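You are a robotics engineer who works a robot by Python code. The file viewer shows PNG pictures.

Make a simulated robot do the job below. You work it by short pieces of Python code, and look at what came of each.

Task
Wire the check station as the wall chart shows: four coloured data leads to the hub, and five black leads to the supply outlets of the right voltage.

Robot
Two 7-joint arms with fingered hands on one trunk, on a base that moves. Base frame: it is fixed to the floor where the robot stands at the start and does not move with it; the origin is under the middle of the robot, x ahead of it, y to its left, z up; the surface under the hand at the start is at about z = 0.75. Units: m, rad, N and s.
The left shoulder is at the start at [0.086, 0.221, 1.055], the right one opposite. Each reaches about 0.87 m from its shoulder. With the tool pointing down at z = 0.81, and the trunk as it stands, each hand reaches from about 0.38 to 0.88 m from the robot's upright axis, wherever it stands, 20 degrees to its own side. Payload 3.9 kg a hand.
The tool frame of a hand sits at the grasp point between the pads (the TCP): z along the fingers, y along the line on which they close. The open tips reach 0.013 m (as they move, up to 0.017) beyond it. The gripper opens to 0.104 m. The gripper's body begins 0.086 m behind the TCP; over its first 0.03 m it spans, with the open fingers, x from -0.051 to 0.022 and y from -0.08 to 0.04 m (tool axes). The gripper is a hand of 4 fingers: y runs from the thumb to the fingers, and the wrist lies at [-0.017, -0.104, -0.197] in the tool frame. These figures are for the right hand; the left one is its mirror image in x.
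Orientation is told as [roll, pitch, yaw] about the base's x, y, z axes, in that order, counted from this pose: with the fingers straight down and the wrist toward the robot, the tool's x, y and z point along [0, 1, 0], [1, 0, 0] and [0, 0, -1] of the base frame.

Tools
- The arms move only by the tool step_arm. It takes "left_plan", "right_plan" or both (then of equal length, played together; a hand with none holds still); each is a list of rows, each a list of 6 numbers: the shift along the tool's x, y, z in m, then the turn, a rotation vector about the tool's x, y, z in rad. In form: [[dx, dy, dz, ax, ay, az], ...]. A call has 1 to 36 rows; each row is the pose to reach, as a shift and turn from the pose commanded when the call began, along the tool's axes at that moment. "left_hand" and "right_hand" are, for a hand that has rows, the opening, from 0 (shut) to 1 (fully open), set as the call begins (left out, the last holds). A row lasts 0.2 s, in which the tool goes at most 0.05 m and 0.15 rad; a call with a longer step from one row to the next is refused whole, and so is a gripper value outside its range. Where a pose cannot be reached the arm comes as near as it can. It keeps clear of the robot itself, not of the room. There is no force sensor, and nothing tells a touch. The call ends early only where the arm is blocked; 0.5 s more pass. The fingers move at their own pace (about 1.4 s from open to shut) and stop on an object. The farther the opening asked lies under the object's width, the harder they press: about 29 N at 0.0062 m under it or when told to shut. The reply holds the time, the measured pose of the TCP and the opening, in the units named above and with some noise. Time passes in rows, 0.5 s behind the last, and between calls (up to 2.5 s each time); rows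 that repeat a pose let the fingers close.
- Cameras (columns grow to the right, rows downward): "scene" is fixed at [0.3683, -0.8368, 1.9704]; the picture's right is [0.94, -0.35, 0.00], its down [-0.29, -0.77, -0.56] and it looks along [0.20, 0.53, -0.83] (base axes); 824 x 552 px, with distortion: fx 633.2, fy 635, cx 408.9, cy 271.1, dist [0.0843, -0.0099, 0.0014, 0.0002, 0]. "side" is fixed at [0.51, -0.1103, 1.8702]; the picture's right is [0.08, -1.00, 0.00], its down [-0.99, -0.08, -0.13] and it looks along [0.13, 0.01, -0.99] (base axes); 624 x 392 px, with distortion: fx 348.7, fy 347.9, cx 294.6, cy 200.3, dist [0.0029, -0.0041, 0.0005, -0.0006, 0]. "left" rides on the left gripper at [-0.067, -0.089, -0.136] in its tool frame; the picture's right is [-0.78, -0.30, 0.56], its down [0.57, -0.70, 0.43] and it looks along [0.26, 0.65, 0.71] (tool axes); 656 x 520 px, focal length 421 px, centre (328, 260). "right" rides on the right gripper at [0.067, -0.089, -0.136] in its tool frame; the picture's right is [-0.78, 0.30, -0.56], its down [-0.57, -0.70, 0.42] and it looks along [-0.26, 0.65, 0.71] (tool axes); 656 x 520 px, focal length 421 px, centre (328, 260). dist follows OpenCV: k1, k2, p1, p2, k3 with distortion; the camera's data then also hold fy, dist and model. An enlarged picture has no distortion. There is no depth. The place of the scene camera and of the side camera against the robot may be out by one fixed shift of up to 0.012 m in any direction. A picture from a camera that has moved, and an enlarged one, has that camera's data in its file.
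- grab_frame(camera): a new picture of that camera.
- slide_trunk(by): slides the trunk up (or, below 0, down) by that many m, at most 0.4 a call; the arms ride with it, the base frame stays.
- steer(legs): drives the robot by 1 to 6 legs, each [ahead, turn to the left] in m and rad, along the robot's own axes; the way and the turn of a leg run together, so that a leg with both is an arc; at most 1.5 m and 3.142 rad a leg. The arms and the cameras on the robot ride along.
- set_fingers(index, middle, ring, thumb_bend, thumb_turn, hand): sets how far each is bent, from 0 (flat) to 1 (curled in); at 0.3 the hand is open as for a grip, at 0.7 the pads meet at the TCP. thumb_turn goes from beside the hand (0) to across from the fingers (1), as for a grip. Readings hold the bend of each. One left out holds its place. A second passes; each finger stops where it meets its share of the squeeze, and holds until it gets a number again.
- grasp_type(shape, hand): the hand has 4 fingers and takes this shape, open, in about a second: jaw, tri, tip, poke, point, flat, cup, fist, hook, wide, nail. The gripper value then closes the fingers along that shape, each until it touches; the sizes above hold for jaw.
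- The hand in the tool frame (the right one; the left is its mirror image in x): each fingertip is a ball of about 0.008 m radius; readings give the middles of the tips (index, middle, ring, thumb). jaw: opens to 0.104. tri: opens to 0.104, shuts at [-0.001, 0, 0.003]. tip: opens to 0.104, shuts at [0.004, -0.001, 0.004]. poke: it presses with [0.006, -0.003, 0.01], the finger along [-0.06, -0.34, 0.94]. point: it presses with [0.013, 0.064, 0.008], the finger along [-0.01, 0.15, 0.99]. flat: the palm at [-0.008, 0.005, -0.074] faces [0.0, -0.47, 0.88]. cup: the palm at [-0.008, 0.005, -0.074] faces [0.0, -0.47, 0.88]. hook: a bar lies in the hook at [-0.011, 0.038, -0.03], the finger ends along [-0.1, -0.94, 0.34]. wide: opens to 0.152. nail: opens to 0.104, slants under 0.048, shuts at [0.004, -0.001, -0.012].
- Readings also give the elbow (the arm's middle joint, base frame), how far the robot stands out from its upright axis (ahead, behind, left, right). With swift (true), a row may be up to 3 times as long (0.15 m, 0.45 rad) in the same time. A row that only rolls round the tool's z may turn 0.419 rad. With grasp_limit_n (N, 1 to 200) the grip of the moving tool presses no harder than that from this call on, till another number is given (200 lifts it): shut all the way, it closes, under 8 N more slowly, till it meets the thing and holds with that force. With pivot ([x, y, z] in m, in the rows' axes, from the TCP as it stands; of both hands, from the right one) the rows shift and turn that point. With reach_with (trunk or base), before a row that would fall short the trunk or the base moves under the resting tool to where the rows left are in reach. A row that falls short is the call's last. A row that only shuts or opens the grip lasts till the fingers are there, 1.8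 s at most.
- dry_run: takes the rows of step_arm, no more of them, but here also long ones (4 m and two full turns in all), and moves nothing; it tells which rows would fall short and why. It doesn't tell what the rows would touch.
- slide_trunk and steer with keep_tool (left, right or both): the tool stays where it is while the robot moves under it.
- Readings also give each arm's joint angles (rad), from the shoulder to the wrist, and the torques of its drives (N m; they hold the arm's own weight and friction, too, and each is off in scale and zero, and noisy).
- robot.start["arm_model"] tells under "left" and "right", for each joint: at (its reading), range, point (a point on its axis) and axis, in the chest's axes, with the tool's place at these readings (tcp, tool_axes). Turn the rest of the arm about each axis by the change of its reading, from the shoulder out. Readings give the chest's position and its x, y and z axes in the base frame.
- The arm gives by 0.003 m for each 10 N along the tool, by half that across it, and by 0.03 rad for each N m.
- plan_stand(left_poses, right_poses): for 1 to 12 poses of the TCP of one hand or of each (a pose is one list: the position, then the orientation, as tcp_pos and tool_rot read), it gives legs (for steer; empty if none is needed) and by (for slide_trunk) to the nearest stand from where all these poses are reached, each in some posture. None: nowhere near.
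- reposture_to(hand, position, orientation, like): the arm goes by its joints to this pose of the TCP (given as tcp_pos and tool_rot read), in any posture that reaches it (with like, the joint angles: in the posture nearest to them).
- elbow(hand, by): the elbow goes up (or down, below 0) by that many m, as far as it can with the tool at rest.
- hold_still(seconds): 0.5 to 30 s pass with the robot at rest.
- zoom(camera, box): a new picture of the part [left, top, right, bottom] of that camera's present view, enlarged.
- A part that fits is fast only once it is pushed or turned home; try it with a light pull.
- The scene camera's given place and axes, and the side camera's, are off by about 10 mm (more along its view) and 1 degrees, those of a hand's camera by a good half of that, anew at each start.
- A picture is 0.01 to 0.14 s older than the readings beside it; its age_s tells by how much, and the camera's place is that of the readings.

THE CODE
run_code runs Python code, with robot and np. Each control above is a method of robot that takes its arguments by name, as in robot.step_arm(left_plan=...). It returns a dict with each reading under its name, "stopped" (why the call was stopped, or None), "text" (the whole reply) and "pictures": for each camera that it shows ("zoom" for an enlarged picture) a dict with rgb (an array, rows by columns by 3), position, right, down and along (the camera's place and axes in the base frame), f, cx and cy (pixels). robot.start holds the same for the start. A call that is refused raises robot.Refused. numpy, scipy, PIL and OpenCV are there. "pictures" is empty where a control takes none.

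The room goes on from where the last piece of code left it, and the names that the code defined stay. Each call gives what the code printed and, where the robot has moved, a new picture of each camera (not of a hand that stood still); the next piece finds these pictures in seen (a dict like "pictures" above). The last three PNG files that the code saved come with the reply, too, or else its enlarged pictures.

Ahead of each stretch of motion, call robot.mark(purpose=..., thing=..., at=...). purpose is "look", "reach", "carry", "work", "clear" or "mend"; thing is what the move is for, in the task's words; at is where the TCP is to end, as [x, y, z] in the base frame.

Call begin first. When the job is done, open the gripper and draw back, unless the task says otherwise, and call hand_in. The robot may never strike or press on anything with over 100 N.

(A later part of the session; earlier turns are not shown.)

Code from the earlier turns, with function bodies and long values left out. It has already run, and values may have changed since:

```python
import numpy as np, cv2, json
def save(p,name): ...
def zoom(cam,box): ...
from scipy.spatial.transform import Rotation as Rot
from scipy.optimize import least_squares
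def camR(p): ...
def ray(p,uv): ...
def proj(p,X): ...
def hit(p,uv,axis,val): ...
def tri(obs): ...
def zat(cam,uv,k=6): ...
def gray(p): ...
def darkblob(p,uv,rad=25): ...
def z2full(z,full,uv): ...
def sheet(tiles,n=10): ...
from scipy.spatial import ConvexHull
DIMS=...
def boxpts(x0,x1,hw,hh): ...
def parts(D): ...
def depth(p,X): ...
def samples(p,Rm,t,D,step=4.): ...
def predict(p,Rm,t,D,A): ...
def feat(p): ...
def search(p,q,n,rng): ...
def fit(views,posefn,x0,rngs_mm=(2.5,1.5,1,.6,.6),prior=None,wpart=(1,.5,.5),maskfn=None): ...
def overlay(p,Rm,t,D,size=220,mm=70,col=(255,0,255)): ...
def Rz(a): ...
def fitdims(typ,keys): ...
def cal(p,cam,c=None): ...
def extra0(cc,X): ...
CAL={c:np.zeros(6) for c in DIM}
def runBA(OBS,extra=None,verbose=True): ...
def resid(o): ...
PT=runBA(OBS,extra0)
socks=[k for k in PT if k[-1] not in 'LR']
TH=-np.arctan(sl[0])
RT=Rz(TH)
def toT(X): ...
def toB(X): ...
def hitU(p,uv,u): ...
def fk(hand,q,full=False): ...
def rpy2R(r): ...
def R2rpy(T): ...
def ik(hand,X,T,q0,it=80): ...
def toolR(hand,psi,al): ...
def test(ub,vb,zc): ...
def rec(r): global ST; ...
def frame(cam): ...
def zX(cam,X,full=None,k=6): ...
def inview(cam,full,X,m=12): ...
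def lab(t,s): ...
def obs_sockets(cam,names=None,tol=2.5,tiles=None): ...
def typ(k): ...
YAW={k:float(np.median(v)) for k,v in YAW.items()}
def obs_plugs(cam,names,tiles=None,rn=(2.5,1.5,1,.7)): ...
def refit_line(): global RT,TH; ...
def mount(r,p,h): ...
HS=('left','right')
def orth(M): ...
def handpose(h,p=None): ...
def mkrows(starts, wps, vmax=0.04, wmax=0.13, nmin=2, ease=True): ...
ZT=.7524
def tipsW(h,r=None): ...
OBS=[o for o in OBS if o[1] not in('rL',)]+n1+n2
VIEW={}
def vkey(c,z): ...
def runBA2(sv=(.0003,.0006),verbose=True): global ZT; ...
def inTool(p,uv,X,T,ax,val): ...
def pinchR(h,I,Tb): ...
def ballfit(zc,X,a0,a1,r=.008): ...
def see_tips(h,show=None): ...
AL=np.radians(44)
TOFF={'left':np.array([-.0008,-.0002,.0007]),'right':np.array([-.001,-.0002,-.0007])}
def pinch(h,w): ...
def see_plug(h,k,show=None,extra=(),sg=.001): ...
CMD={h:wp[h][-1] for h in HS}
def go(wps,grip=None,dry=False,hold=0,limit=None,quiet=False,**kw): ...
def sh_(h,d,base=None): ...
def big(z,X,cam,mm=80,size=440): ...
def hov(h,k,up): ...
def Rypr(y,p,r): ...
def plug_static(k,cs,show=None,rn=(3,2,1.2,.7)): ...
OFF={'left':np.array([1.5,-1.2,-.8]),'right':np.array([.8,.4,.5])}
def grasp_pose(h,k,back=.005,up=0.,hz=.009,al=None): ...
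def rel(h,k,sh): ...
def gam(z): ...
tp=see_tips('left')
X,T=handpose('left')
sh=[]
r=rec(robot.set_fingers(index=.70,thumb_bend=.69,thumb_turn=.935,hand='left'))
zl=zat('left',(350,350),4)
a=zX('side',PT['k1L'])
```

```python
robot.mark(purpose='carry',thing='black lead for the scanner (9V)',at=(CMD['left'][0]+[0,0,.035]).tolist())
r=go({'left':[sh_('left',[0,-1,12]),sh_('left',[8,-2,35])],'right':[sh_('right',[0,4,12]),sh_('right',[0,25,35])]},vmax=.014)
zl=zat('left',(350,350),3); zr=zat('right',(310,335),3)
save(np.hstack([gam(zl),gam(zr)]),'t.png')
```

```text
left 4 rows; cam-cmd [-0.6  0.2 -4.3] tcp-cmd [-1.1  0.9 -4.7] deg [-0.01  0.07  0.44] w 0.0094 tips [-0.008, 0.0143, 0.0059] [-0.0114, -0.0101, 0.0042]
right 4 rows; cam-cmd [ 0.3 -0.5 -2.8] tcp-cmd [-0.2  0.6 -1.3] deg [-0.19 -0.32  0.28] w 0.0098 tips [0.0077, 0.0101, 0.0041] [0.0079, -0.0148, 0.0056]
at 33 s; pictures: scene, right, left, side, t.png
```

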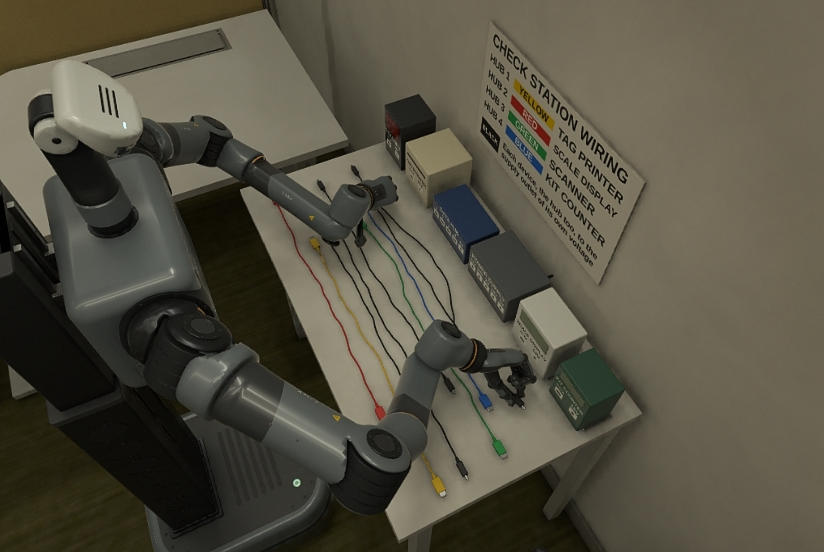

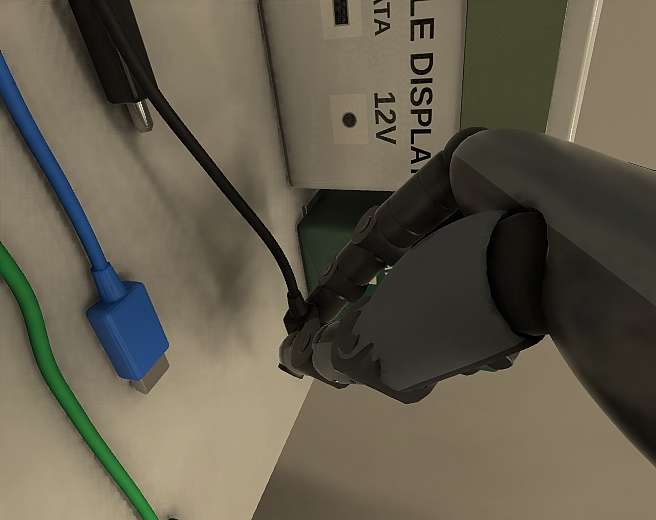

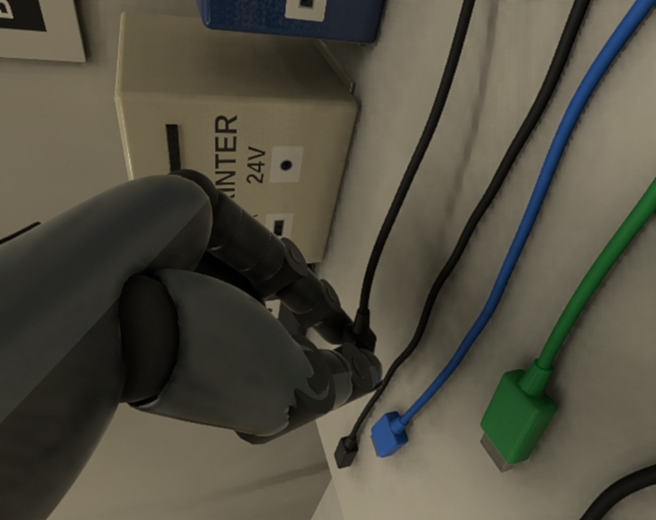

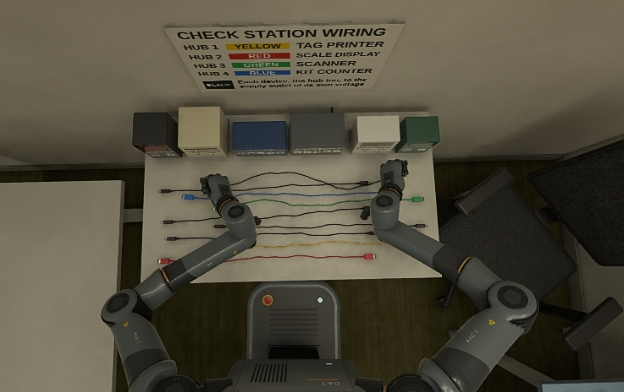

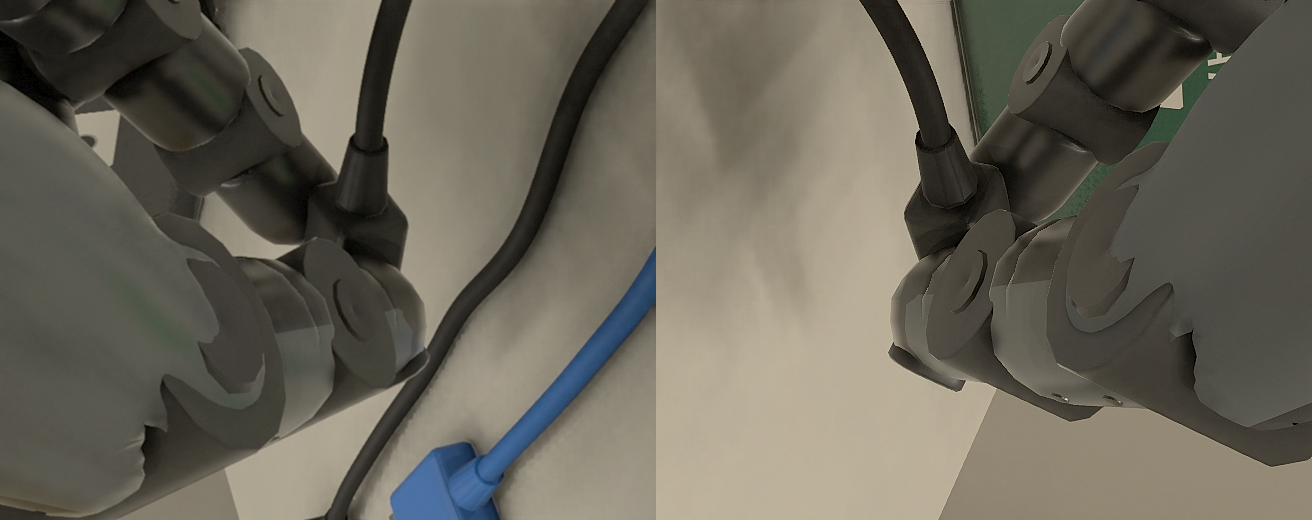

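```python
def tipmid(h): t=np.array(ST[h+'_fingertips']); return (t[0]+t[3])/2+TOFF[h]
def pinch_pose(h,uvz,yaw_deg,al=None):
    T=toolR(h,TH+np.radians(yaw_deg),AL if al is None else al); return toB(np.array(uvz))-T@tipmid(h)-toB(OFF[h]/1000),T
def pinch_now(h): X,T=CMD[h]; return toT(X+T@tipmid(h))+OFF[h]/1000
OFF={'left':np.array([0,0,-3.]),'right':np.array([.3,.3,-1.])}
UF=float(np.mean([toT(PT[k])[0] for k in socks])); ZS=float(np.mean([PT[k][2] for k in socks])); V={k:float(toT(PT[k])[1]) for k in socks}
def carry_wps(sk,yaw0,gap=.020,dz=.0035,yawend=(0,0),lift=.015):
    wp={}
    for h,y1 in zip(HS,yawend):
        p0=pinch_now(h); p1=np.array([UF-gap-.0275,V[sk[h]],ZS+dz]); pm=(p0+p1)/2; pm[0]=min(pm[0],.72); pm[2]=max(p0[2],p1[2])+lift
        p2=p1+[-.015,0,.005]; p2[1]=p1[1]*.9+p0[1]*.1
        wp[h]=[pinch_pose(h,pm,yaw0[h]*.5),pinch_pose(h,p2,yaw0[h]*.08+y1),pinch_pose(h,p1,y1)]
    return wp
sk=dict(left='scP',right='p9')
wp=carry_wps(sk,dict(left=90,right=-78),yawend=(5,0))
d=go(wp,dry=True)
if 'every row is in reach' in d['text']:
    robot.mark(purpose='carry',thing='black lead for the scanner (9V)',at=wp['left'][-1][0].tolist())
    r=go(wp); print(r['left_joint angles'],r['right_joint angles'],r['left_elbow'],r['right_elbow'])
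```

```text
12 rows; every row is in reach
left 12 rows; cam-cmd [ 0.1  2.8 -5.1] tcp-cmd [-0.5  1.6 -6. ] deg [-0.21  0.21  0.11] w 0.0096 tips [-0.0084, 0.0144, 0.0058] [-0.0114, -0.0101, 0.0042]
right 12 rows; cam-cmd [-0.1  0.8 -3.7] tcp-cmd [ 0.  -0.1 -2.3] deg [-0.11 -0.54 -0.06] w 0.0097 tips [0.0077, 0.0101, 0.0041] [0.009, -0.0146, 0.005]
[0.55, 1.316, -1.147, 1.295, -0.168, 0.522, 0.323] [0.873, 1.054, -1.44, 1.503, -0.49, 0.124, 0.705] [0.2807, 0.355, 1.1115] [0.4261, -0.5567, 1.0952]
at 35 s; pictures: scene, right, left, side
```

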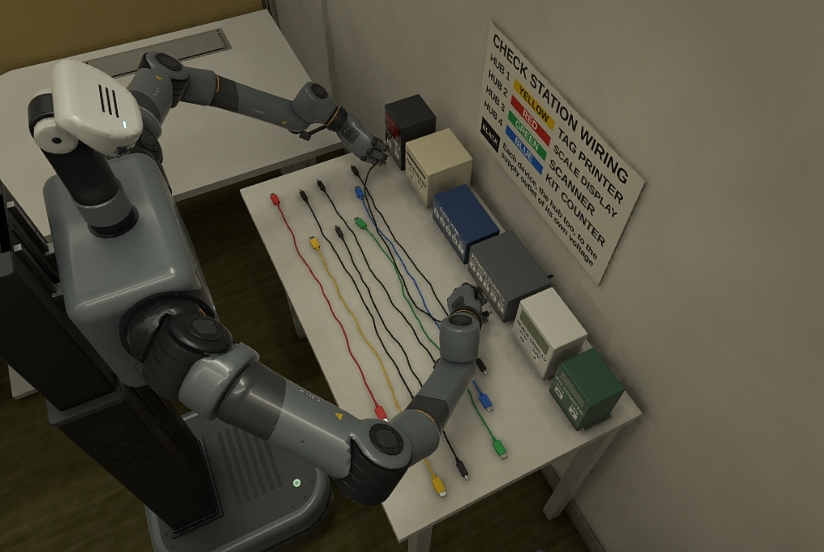

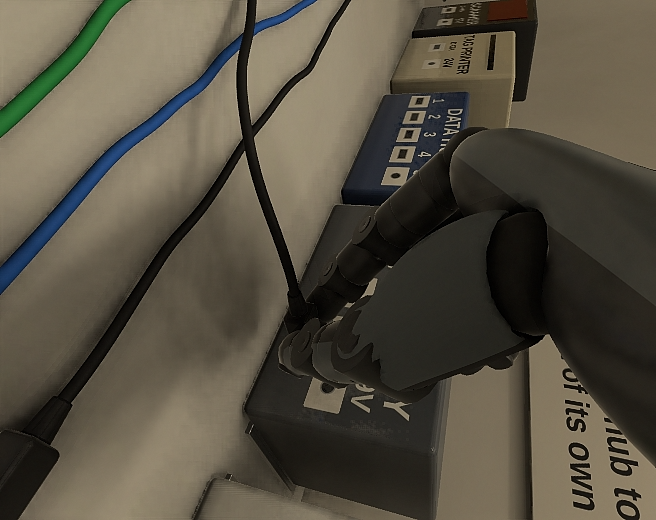

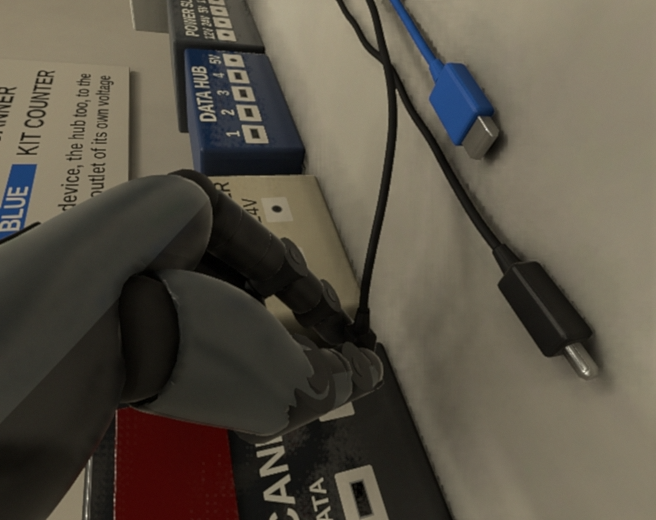

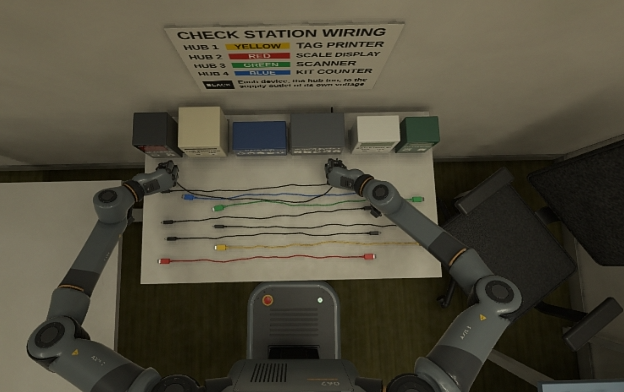

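```python
def pinchW(h): X,T=handpose(h); return X+T@tipmid(h)
rows_=[]
for h in HS:
    c=pinchW(h)+toB([.012,0,-.003]); o='right' if h=='left' else 'left'
    rows_.append(np.hstack([big(zX('scene',c),c,'scene'),big(zX('side',c),c,'side'),big(zX(h,c,k=3),c,h,mm=60)]))
    print(h,proj(cal(frame(o),o),c+toB([.015,0,0])))
save(np.vstack(rows_),'t.png')
```

```text
left [[446.1105   2.1792]]
right [[213.3706 -30.8919]]
at 35 s; pictures: t.png
```

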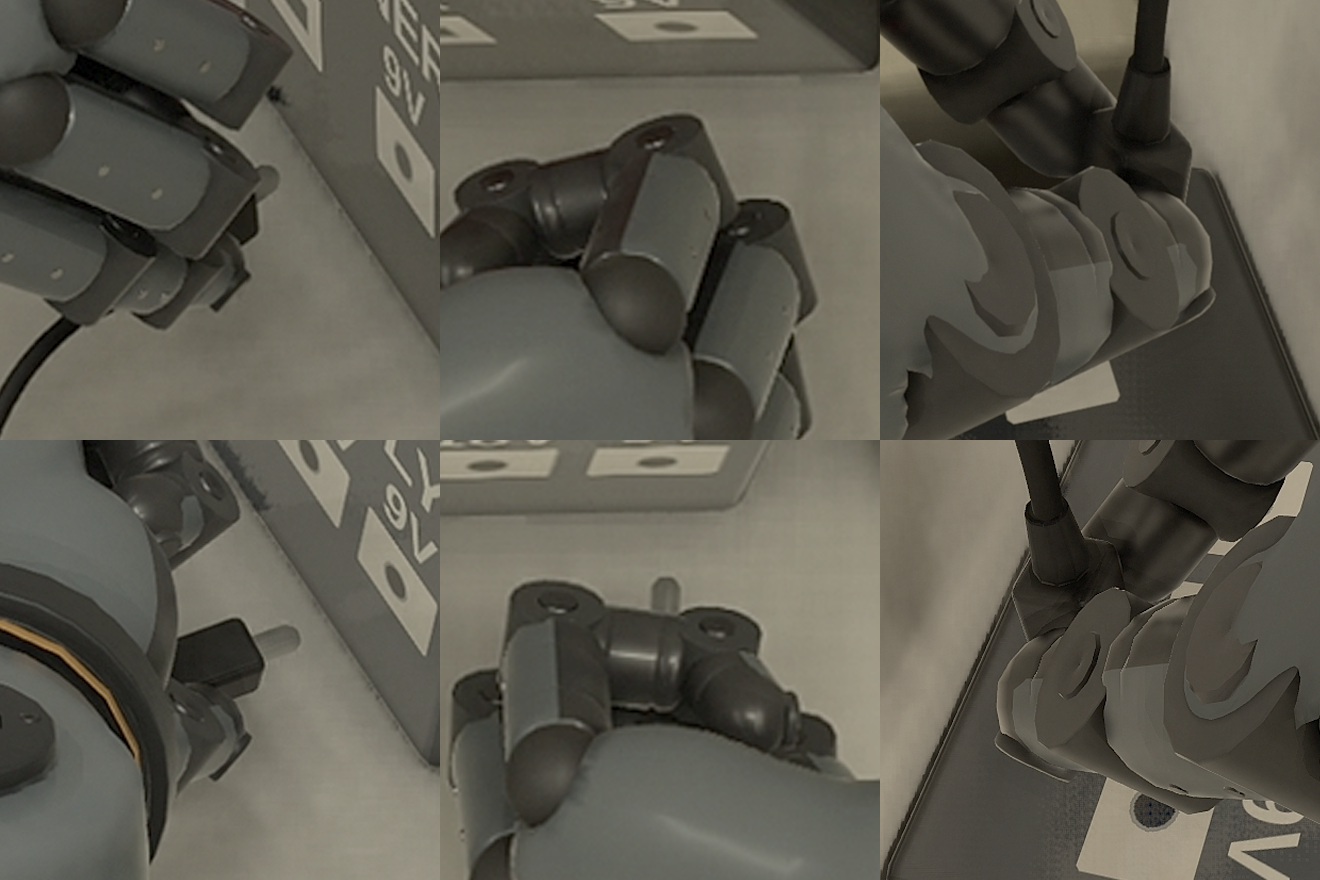

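```python
q1=zoom('left',[470,220,630,400]); q2=zoom('left',[400,40,530,170])
save(np.hstack([gam(q1),gam(q2)]),'t.png')
tl=[]; n1=obs_sockets('left',tiles=tl,tol=3)+obs_sockets('right',tiles=tl,tol=3); save(sheet(tl,8),'t2.png')
```

```text
at 35 s; pictures: t.png, t2.png
```

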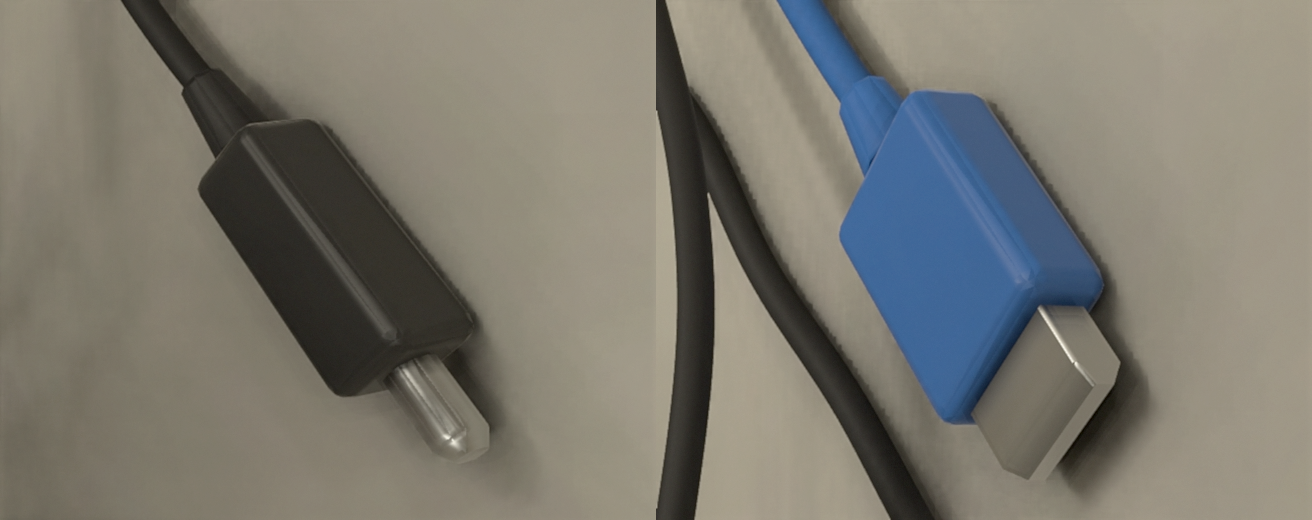

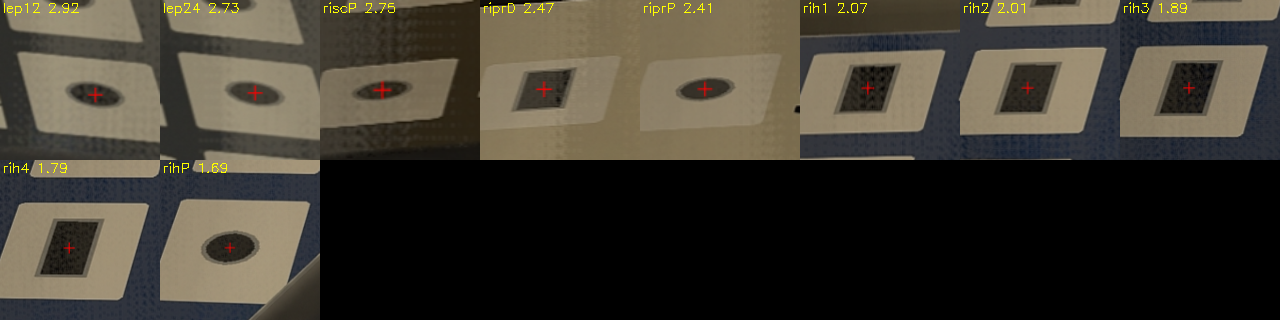

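```python
tl=[]; n1=obs_sockets('left',['scD','prP','h1','h2','h3','h4','hP','p12','p24','p5'],tiles=tl,tol=6)+obs_sockets('right',['scD','scP','prD','prP','h1','h2','h3','h4','hP'],tiles=tl,tol=6); save(sheet(tl,10),'t2.png')
OBS+=n1
runBA2(sv=(.0006,.001))
print({k:np.round(toT(PT[k])[1],4) for k in socks})
```

```text
cost 44.018225983617405 rms 0.4302652963770891 tips mm [-0.5063  0.0008 -0.5575  1.3013 -1.0791  1.0096  0.0819 -0.1794] ZT 0.7510075082432836
{'left': array([-0.0013, -0.0068,  0.0004,  0.0022,  0.0021, -0.0039]), 'right': array([-0.0003,  0.0053, -0.0018, -0.0047,  0.0022,  0.0098]), 'scene': array([-0.0011,  0.0135, -0.0154,  0.0222,  0.0129,  0.0042]), 'side': array([ 0.0066,  0.0011, -0.0034,  0.0052,  0.0021,  0.0073])}
left [0.4835 0.1335 1.1747] [-0.76  0.21 -0.53  0.15 -0.23 -0.39]
left [0.5741 0.3573 0.8566] [-0.38 -0.55  0.08 -0.26 -0.47 -0.53]
left [0.605  0.025  1.1754] [0.43 0.06 0.37 0.22 0.28 0.69]
left [0.6367 0.027  0.8501] [ 1.17 -0.41  0.28  0.22  0.68  0.11]
right [ 0.4594 -0.138   1.1921] [-0.65 -0.05 -0.08  0.27 -0.89 -0.34]
right [ 0.5998 -0.2473  1.19  ] [ 0.34 -0.33 -0.07  0.37  0.42  0.05]
right [ 0.6443 -0.3329  0.8508] [ 0.48 -0.03  0.06 -0.4   0.49  0.35]
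right [ 0.6686 -0.3154  0.8508] [ 0.27  0.12  0.09 -0.11  0.25  0.09]
[('side', 'h1', 3.0)]
TH 5.332710313204201 u 0.8010877899733608 2.8331029403629153e-05 z 0.7909920598029735 1.894267623763541e-05
{'scD': np.float64(0.2713), 'scP': np.float64(0.2232), 'prD': np.float64(0.1361), 'prP': np.float64(0.088), 'h1': np.float64(-0.0011), 'h2': np.float64(-0.0322), 'h3': np.float64(-0.0633), 'h4': np.float64(-0.0943), 'hP': np.float64(-0.1253), 'p12': np.float64(-0.1813), 'p24': np.float64(-0.2123), 'p5': np.float64(-0.2434), 'p18': np.float64(-0.2744), 'p9': np.float64(-0.3055), 'sdD': np.float64(-0.3945), 'sdP': np.float64(-0.4426), 'kcD': np.float64(-0.5299), 'kcP': np.float64(-0.5778)}
at 35 s; pictures: t2.png
```

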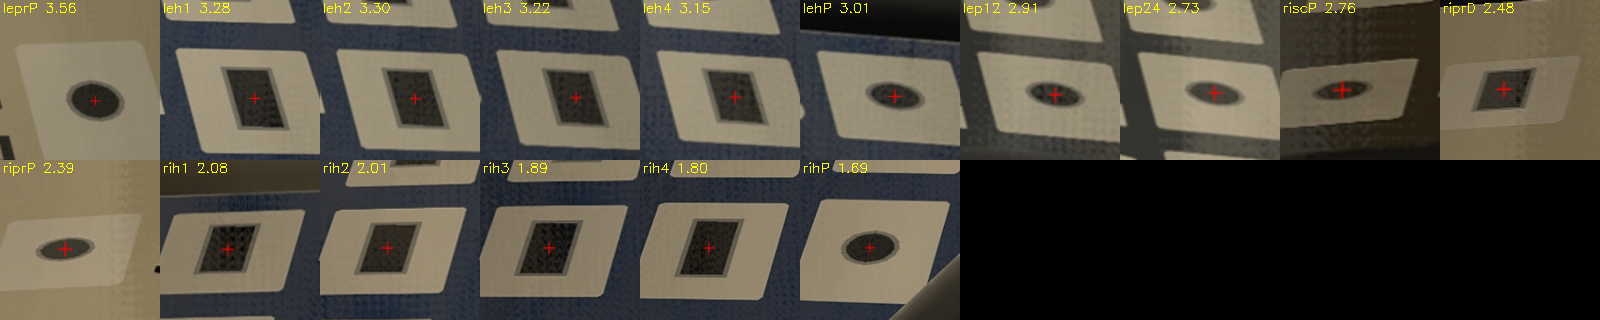

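```python
def obs_sockets(cam,names=None,tol=2.5,tiles=None):
    full=frame(cam); out=[]
    for k in names or socks:
        if not inview(cam,full,PT[k],6): continue
        d=depth(cal(full,cam),PT[k])[0]; z=zX(cam,PT[k],full,k=float(np.clip(d/.05,2.5,6))); zc=cal(z,cam); q=proj(zc,PT[k])[0]; sc=z['f']/d/1000; rad=int(12*sc)
        b=darkblob(z,q,rad)
        if b and b[0]/sc<tol and 3<b[2]/sc**2<110:
            out.append((cam,k,z,np.array(b[1])))
            if tiles is not None:
                im=z['rgb'].copy(); cv2.drawMarker(im,(int(round(b[1][0])),int(round(b[1][1]))),(255,0,0),cv2.MARKER_CROSS,10,1)
                tiles.append(lab(cv2.resize(cv2.getRectSubPix(im,(2*rad,2*rad),tuple(map(float,q))),(100,100),interpolation=cv2.INTER_AREA),cam[:1]+k+' %.1f'%(b[0]/sc)))
    return out
tl=[]; n1=obs_sockets('left',['scD'],tiles=tl,tol=5)+obs_sockets('right',['scD'],tiles=tl,tol=5); OBS+=n1; runBA2(sv=(.0006,.001),verbose=False)
def calv(p,cam):
    c=CAL[cam]+(VIEW.get(vkey(cam,p),0) if cam in HS else 0); return cal(p,cam,c)
def setframe():
    global UF,ZS,V
    UF=float(np.mean([toT(PT[k])[0] for k in socks])); ZS=float(np.mean([PT[k][2] for k in socks])); V={k:float(toT(PT[k])[1]) for k in socks}
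setframe(); print(UF,ZS,ZT)
_sph=np.array([[np.cos(a)*np.cos(b),np.sin(a)*np.cos(b),np.sin(b)] for b in np.radians([0,30,60]) for a in np.radians([0,30,60,90])]+[[0,0,1]])
_sg=np.array([[x,y,z] for x in(-1,1) for y in(-1,1) for z in(-1,1)])
_ci=np.stack([np.zeros(20),np.cos(np.arange(20)*np.pi/10),np.sin(np.arange(20)*np.pi/10)],1)
def mesh(D):
    r=D['r']; hb=np.array([D['L'],D['W'],D['H']])/2-r
    body=(_sg[:,None]*(hb+r*_sph)[None]).reshape(-1,3); x0=D['L']/2; ex=np.array([1.,0,0])
    if D['t']=='B': ring=lambda x,s:_ci*(D['nw']/2-s)+ex*x
    else: ring=lambda x,s:np.array([[x,a*(D['nw']/2-s),b*(D['nh']/2-s)] for a in(-1,1) for b in(-1,1)])
    nose=np.vstack([ring(x0,0),ring(x0+D['nl']-D['cl'],0),ring(x0+D['nl'],D['cs'])])
    boot=np.vstack([_ci*D['b0']-ex*x0,_ci*D['b1']-ex*(x0+D['bl'])])
    return [body,nose,boot]
DIMS['U'].update(t='U',cl=.0015,cs=.001,nl=.009); DIMS['B'].update(t='B',cl=.0015,cs=.001,nl=.009)
def samples(p,Rm,t,D,step=4.):
    ps=mesh(D);polys=[];S=[];off=0
    for pi,pts in enumerate(ps):
        uv=proj(p,pts@Rm.T+t); hv=list(ConvexHull(uv).vertices); polys.append(uv[hv].astype(np.float32)[:,None]); acc=0
        for a,b in zip(hv,hv[1:]+hv[:1]):
            e=uv[b]-uv[a];l=np.linalg.norm(e)+1e-9;n=np.array([e[1],-e[0]])/l
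            ds=np.arange((step-acc)%step,l,step); acc=(acc+l)%step
            for d in ds: S.append((pi,a+off,b+off,d/l,n))
        off+=len(pts)
    arr=dict(pi=np.array([s[0] for s in S]),a=np.array([s[1] for s in S]),b=np.array([s[2] for s in S]),s=np.array([s[3] for s in S]),n=np.array([s[4] for s in S]))
    q=predict(p,Rm,t,D,arr); sc=p['f']/depth(p,t)[0]/1000
    keep=np.array([all(cv2.pointPolygonTest(polys[j],tuple(map(float,x)),True)<-.3*sc for j in range(3) if j!=pi) for x,pi in zip(q,arr['pi'])])
    cord=proj(p,np.array([[-D['L']/2-D['bl']-d,0,0] for d in (0,.001,.002,.003,.005)])@Rm.T+t)
    dax=cord[-1]-cord[0]; dax/=np.linalg.norm(dax); rel_=q-cord[0]
    keep&=~((arr['pi']==2)&(np.abs(rel_[:,0]*dax[1]-rel_[:,1]*dax[0])<2.5*sc)&(rel_@dax>-.2*sc)&(arr['n']@dax>.35))
    H,W_=p['rgb'].shape[:2]; keep&=(q[:,0]>4)&(q[:,0]<W_-4)&(q[:,1]>4)&(q[:,1]<H-4)
    return {k:v[keep] for k,v in arr.items()},polys
def predict(p,Rm,t,D,A):
    pts=np.vstack(mesh(D)); s=A['s'][:,None]; return proj(p,(pts[A['a']]*(1-s)+pts[A['b']]*s)@Rm.T+t)
ims=[]
for t_,q,uv,keys in (('B',q1,(335,255),['L','W','H','nl','nw','bl','b0','b1']),('U',q2,(315,255),['L','W','H','nl','nw','nh','bl','b0','b1'])):
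    k={'B':'k2L','U':'bL'}[t_]; vl=calv(q,'left'); PT[k]=hit(vl,uv,2,ZT+DIMS[t_]['H']/2); vs=[vl,cal(zX('scene',PT[k]),'scene')]
    d0=np.array([DIMS[t_][a] for a in keys]); x0=np.hstack([PT[k],YAW[k],d0])
    def pf(x,vi): D=dict(DIMS[t_]); D.update(zip(keys,x[4:])); return Rz(x[3]),x[:3],D
    x,e=fit(vs,pf,x0,rngs_mm=(3,2,1.2,.7,.4,.3),prior=lambda x:np.hstack([(x[4:]-d0)/.002,(x[2]-ZT-x[6]/2)/.0003]),wpart=(1,.7,1))
    print(t_,e,toT(x[:3]),np.degrees(x[3]-TH),dict(zip(keys,np.round(x[4:]*1000,2).tolist()))); ims+= [overlay(v,*pf(x,0),size=400,mm=55) for v in vs[:1]]+[overlay(vs[1],*pf(x,0),size=400,mm=55)[:,70:330]]
save(np.hstack(ims),'t.png')
```

```text
TH 5.338177609278792 u 0.8011029044687583 3.0911861633397765e-05 z 0.7909722326380021 1.951575203811754e-05
0.8011029044687583 0.7909722326380021 0.7509785442474101
B 0.10053396710313822 [0.6903 0.25   0.7559] 92.08039522131115 {'L': 27.52, 'W': 11.32, 'H': 11.9, 'nl': 9.32, 'nw': 4.69, 'bl': 9.97, 'b0': 3.91, 'b1': 2.44}
U 0.04032040437739972 [0.669  0.1742 0.7555] 83.17578209384051 {'L': 27.47, 'W': 16.62, 'H': 8.84, 'nl': 9.02, 'nw': 12.06, 'nh': 4.48, 'bl': 10.06, 'b0': 3.85, 'b1': 2.67}
at 35 s; pictures: t.png
```

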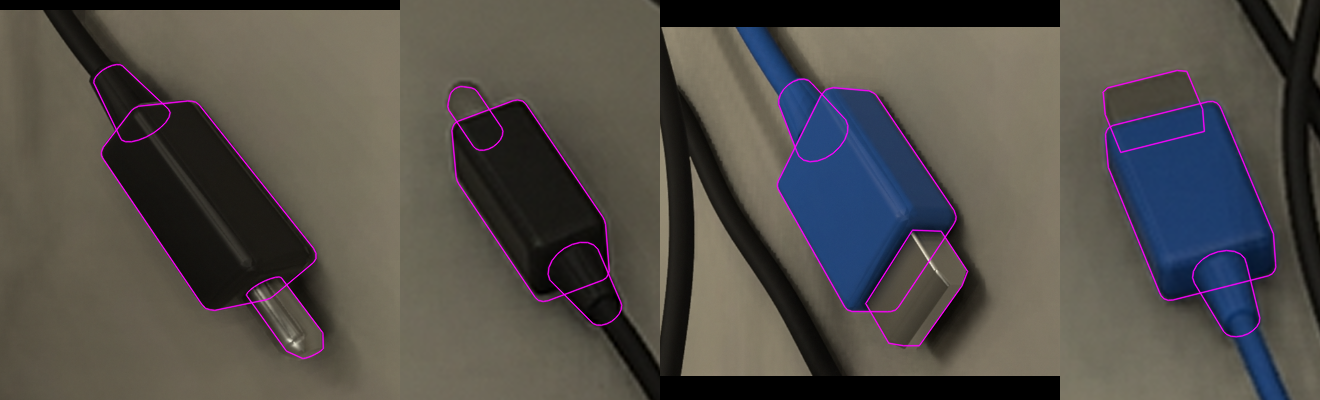

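```python
DIMS['U'].update(L=.0274,W=.0166,H=.0087,nl=.009,nw=.012,nh=.0045,bl=.010,b0=.00385,b1=.0027)
DIMS['B'].update(L=.0274,W=.0114,H=.0112,nl=.0093,nw=.0054,nh=.0054,bl=.010,b0=.00385,b1=.0027)
def locate(h,names=None,tol=3.5,tiles=None,verbose=True):
    ob=obs_sockets(h,names,tol=tol,tiles=tiles); full=frame(h); key=vkey(h,full)
    X,T=handpose(h,full); Rc=camR(full); d2=Rc@(np.array(ST[h+'_tcp_pos'])-X)   # second, independent reading
    def res(v):
        r=[]
        for c,k,z,uv in ob:
            p=cal(z,h,CAL[h]+v); r.append((proj(p,PT[k])[0]-uv)*depth(p,PT[k])[0]/z['f']/.00015)
        r=np.hstack(r) if r else np.zeros(0); r=r/(1+(r/2)**2)**.35
        return np.hstack([r,v[:3]/.0007,(v[:3]-d2)/.0008,v[3:]/.001])
    s=least_squares(res,np.zeros(6),x_scale=.001); VIEW[key]=s.x
    if verbose: print(h,'located on',[o[1] for o in ob],'shift',np.round(toT(Rc.T@s.x[:3])*1000,2),'mrad',np.round(s.x[3:]*1000,1),'max res',np.round(np.abs(s.fun[:2*len(ob)]).max()*.15,2) if ob else None)
    LOCOBS[key]=ob; return ob
LOCOBS={}
def truepose(h):
    full=frame(h); v=VIEW.get(vkey(h,full),np.zeros(6)); return handpose(h,cal(full,h,v))
def Rplug(a): return Rypr(TH+a[0],a[1],a[2])
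def outside_bright(p,q,A,thr,mm=.9):
    sc=p['f']/depth(p,p['_c'])[0]/1000; g=cv2.GaussianBlur(gray(p),(0,0),1)
    v=[cv2.remap(g,(q[:,0]+A['n'][:,0]*sc*m).astype(np.float32)[None],(q[:,1]+A['n'][:,1]*sc*m).astype(np.float32)[None],cv2.INTER_LINEAR,borderMode=cv2.BORDER_REPLICATE)[0] for m in (mm,mm*1.8)]
    return np.minimum(*v)>thr
def held_views(h,cams_):
    X,T=truepose(h); c=X+T@tipmid(h)+toB([.008,0,-.003]); out=[]
    for cam in cams_:
        z=zX(cam,c,k=3 if cam==h else 6); p=calv(z,cam); p['_c']=c; p['_cam']=cam; out.append(p)
    return out
def show_held(vs,Rm,t,D,used=None,size=420,mm=56,ref=None):
    ims=[]
    for i,p in enumerate(vs):
        c=proj(p,p['_c'])[0]; sc=p['f']/depth(p,p['_c'])[0]/1000; k=size/(mm*sc); M=np.array([[k,0,size/2-k*c[0]],[0,k,size/2-k*c[1]]]); p['_M']=M
        im=gam(cv2.warpAffine(p['rgb'],M,(size,size),flags=cv2.INTER_CUBIC)); _,polys=samples(p,Rm,t,D); o=im.copy()
        for po in polys: cv2.polylines(o,[np.round((po[:,0]*k+M[:,2])*16).astype(np.int32)],True,(255,0,255),1,cv2.LINE_AA,4)
        im=cv2.addWeighted(im,.45,o,.55,0)
        if used and i in used:
            for q in used[i]: cv2.circle(im,tuple(np.round(q*k+M[:,2]).astype(int).tolist()),1,(0,255,0),-1)
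        ims.append(lab(im,p['_cam']))
    return np.hstack(ims)
GRIP={}
def fit_held(h,t_,vs,x0=None,picks=(),partsel=None,rn=(2,1.3,.8,.5,.4),thr=None,back=.005,dz=.004):
    D=DIMS[t_]; X,T=truepose(h); tp=(np.array(ST[h+'_fingertips'])[[0,3]]+TOFF[h])@T.T+X; mid=tp.mean(0); ax=(tp[0]-tp[1])*(1 if h=='right' else -1); ax/=np.linalg.norm(ax)
    a=toT(ax)
    if x0 is None:
        if h in GRIP: Rm=T@GRIP[h][0]; e=Rot.from_matrix(RT.T@Rm).as_euler('ZYX'); x0=np.hstack([X+T@GRIP[h][1],e])
        else: e=[-np.arctan2(a[0],a[1]),0,np.arcsin(a[2])]; x0=np.hstack([mid+Rplug(e)@[back,0,-dz],e])
    pf=lambda x,vi:(Rplug(x[3:]),x[:3],D); used={}
    def prior(x):
        Rm=Rplug(x[3:]); l=Rm.T@(mid-x[:3]); b=Rm.T@ax
        r=[(l[0]+back)/.003,l[1]/.0007,(l[2]-dz)/.002,b[0]/.05,b[2]/.08,x[4]/.15]
        for vi,uv,P in picks:
            p=vs[vi]; M=p['_M']; q=(np.array(uv)-M[:,2])/M[0,0]; W=x[:3]+Rm@np.array(P); d=(proj(p,W)[0]-q)*depth(p,W)[0]/p['f']/.0003
            r+=list(np.repeat(d,4))
        return np.array(r)*.2
    def mask(vi,q,A):
        p=vs[vi]; th=(thr or {}).get(p['_cam'],{'left':85,'right':75,'scene':75,'side':85}[p['_cam']]); m=outside_bright(p,q,A,th)
        sel=(partsel or {}).get(p['_cam'],(0,2) if p['_cam']==h else (0,1)); m&=np.isin(A['pi'],sel)
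        if p['_cam']==h:
            P=np.vstack(mesh(D))[A['a']]*(1-A['s'][:,None])+np.vstack(mesh(D))[A['b']]*A['s'][:,None]; m&=P[:,0]<-.004
        used[vi]=q[m]; return m
    x=np.array(x0)
    if picks: x=least_squares(prior,x,x_scale=[.001]*3+[.03]*3).x
    e=0
    if rn: x,e=fit(vs,pf,x,rngs_mm=rn,prior=prior,wpart=(1,.8,1),maskfn=mask)
    Rm=Rplug(x[3:]); GRIP[h]=(T.T@Rm,T.T@(x[:3]-X),t_)
    tip=toT(x[:3]+Rm@[D['L']/2+D['nl'],0,0]); s=toT(PT[sk[h]])
    print(h,'nose-socket mm',np.round((tip-s)*1000,2),'yaw,pitch(down+),roll',np.round(np.degrees(x[3:]),1),'pinch in plug',np.round(Rm.T@(mid-x[:3])*1000,1),'axis',np.round(np.degrees(Rm.T@ax),1)[[0,2]],'e',round(e,2))
    return x,show_held(vs,Rm,x[:3],D,used)
tl=[]
for h in HS: locate(h,tiles=tl)
VS={'left':held_views('left',['left','scene']),'right':held_views('right',['right','scene','side'])}
GRIP={}
xl,il=fit_held('left','B',VS['left']); xr,ir=fit_held('right','B',VS['right'])
save(il,'t.png'); save(ir,'t2.png')
```

```text
left located on ['scD', 'prP', 'h1', 'h2', 'h3', 'h4', 'hP', 'p12', 'p24', 'p5'] shift [-0.25 -0.73  0.15] mrad [-0.5 -0.7 -0.4] max res 0.09
right located on ['scD', 'scP', 'prD', 'prP', 'h1', 'h2', 'h3', 'h4', 'hP'] shift [-0.02  0.02  0.57] mrad [-0.5  0.2  0.5] max res 0.07
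left nose-socket mm [-24.18   7.64  -0.86] yaw,pitch(down+),roll [15.7  1.7 -2.7] pinch in plug [-3.9 -0.1  2.7] axis [2.9 0.4] e 0.0
right nose-socket mm [-21.53  -1.01  -2.13] yaw,pitch(down+),roll [-3.2 -0.4  4.1] pinch in plug [-5.3  0.1  4.6] axis [-2.5 -0.5] e 0.0
at 35 s; pictures: t.png, t2.png
```

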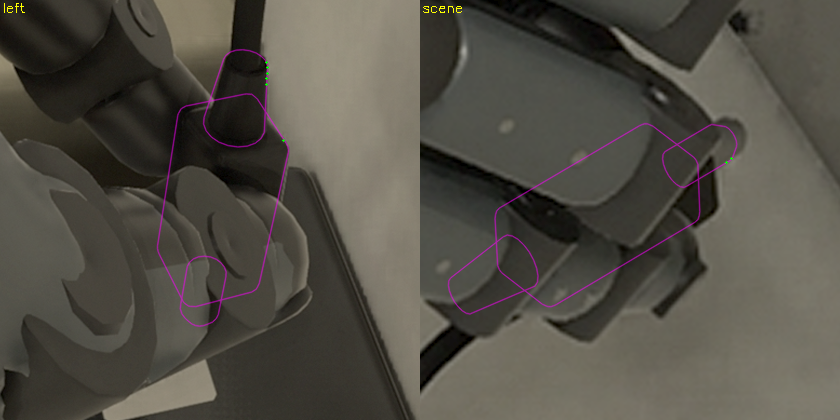

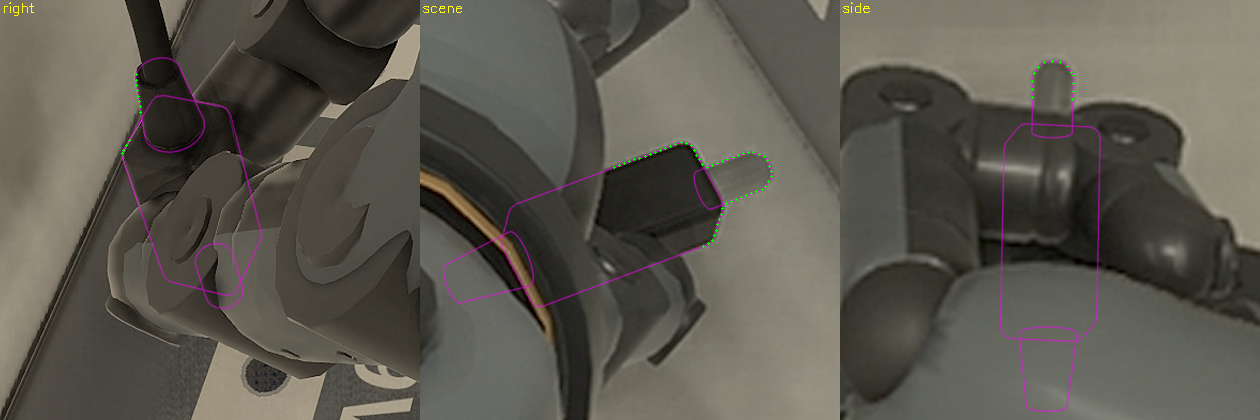

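```python
def noseP(t_,back=.0024): D=DIMS[t_]; return [D['L']/2+D['nl']-back,0,0]
xl,il=fit_held('left','B',VS['left'],picks=[(1,(309,134),noseP('B'))],thr={'left':42,'scene':62},rn=(1,.7,.5,.4))
xr,ir=fit_held('right','B',VS['right'],thr={'right':42},rn=(.8,.5,.4))
save(il,'t.png'); save(ir,'t2.png')
```

```text
left nose-socket mm [-22.95   6.56   0.99] yaw,pitch(down+),roll [14.1 -2.1 -7.7] pinch in plug [-4.6  0.3  2.7] axis [1.2 5.3] e 0.0
right nose-socket mm [-21.52  -1.    -2.17] yaw,pitch(down+),roll [-3.3 -0.4  4.1] pinch in plug [-5.3  0.   4.6] axis [-2.5 -0.6] e 0.0
at 35 s; pictures: t.png, t2.png
```

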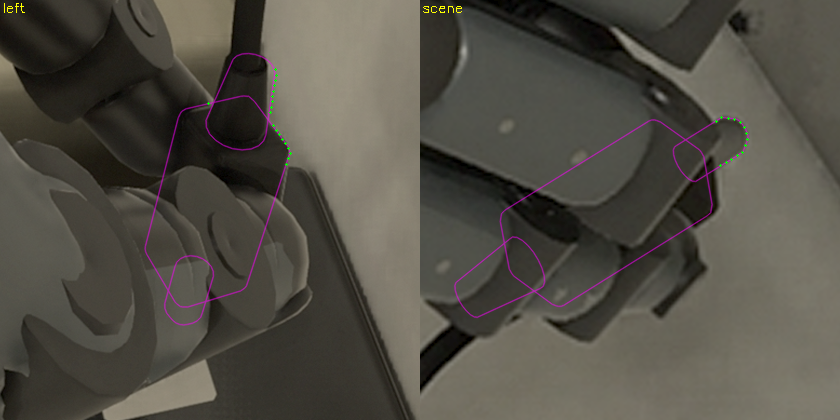

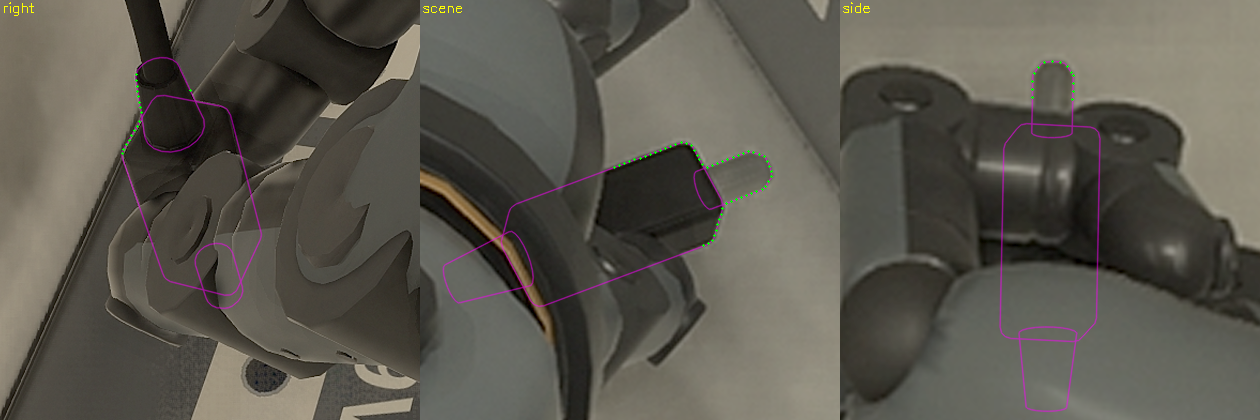

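```python
def bootP(t_): D=DIMS[t_]; return [-D['L']/2-D['bl'],0,0]
del GRIP['left']
xl,il=fit_held('left','B',VS['left'],picks=[(1,(309,134),noseP('B')),(0,(247,65),bootP('B'))],thr={'left':10,'scene':62},rn=(.6,.4,.3,.3))
im=VS['left'][0]; 
save(np.hstack([il,(255*np.clip(cv2.warpAffine(im['rgb'],im['_M'],(420,420),flags=cv2.INTER_CUBIC)/110.,0,1)**.8).astype(np.uint8)]),'t.png')
```

```text
left nose-socket mm [-21.91   8.92  -1.14] yaw,pitch(down+),roll [19.5  0.  -7.3] pinch in plug [-6.3  0.9  3.9] axis [6.6 4.9] e 0.0
at 35 s; pictures: t.png
```

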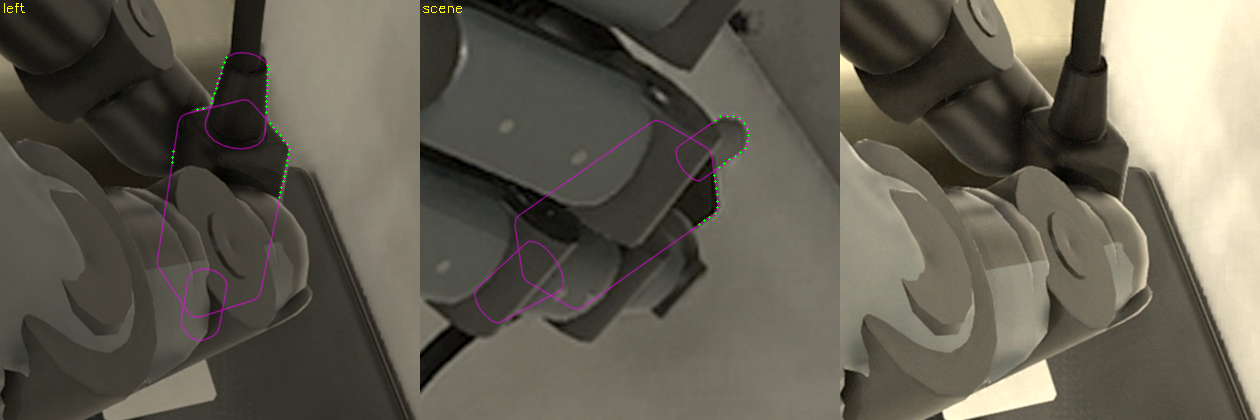

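```python
def target(h,gap,dv=0,dz=0,e=(0,0,0),rot=True):
    Rg,tg,t_=GRIP[h]; D=DIMS[t_]; X,T=truepose(h); Rm=Rplug(np.radians(e)) if rot else T@Rg
    tip=PT[sk[h]]+toB([-gap/1000,dv/1000,dz/1000]); c=tip-Rm@[D['L']/2+D['nl'],0,0]
    Tn=Rm@Rg.T; Xn=c-Tn@tg; Xc,Tc=CMD[h]
    return Xc+(Xn-X),(Tn@T.T)@Tc
wp={h:[target(h,5)] for h in HS}
robot.mark(purpose='carry',thing='black lead for the scanner (9V)',at=wp['left'][-1][0].tolist())
r=go(wp,vmax=.012,wmax=.1)
for h in HS: locate(h)
VS={'left':held_views('left',['left','scene','right']),'right':held_views('right',['right','scene','side'])}
xl,il=fit_held('left','B',VS['left'],rn=()); xr,ir=fit_held('right','B',VS['right'],thr={'right':10},rn=(.8,.5,.4))
save(il,'t.png'); save(ir,'t2.png')
```

```text
left 4 rows; cam-cmd [ 0.5 -0.6 -4.9] tcp-cmd [ 1.6 -0.4 -5.4] deg [-0.37 -0.06  0.26] w 0.0096 tips [-0.0083, 0.0146, 0.0065] [-0.0114, -0.0101, 0.0042]
right 4 rows; cam-cmd [-1.2 -1.2 -0.1] tcp-cmd [-1.   0.  -1.4] deg [-0.07 -0.51  0.13] w 0.0097 tips [0.0077, 0.0101, 0.0041] [0.009, -0.0146, 0.005]
left located on ['scD', 'hP', 'p12', 'p24', 'p5', 'p18', 'p9', 'sdP'] shift [0.2  0.39 0.4 ] mrad [-0.  -0.2  0.2] max res 0.44
right located on ['scP', 'prD', 'prP', 'h1', 'h2', 'h3', 'h4', 'hP', 'p18'] shift [-0.25  0.49 -0.54] mrad [-0.5 -1.1 -0.7] max res 0.11
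left nose-socket mm [-4.06 -2.35  0.36] yaw,pitch(down+),roll [ 0.1 -0.3 -0.2] pinch in plug [-6.   0.8  3.7] axis [5.4 6. ] e 0
right nose-socket mm [-5.14 -0.76  1.6 ] yaw,pitch(down+),roll [-0.7  0.2 -3. ] pinch in plug [-6.5 -1.4  5.3] axis [-3.4  2.3] e 0.0
at 37 s; pictures: scene, right, left, side, t.png, t2.png
```

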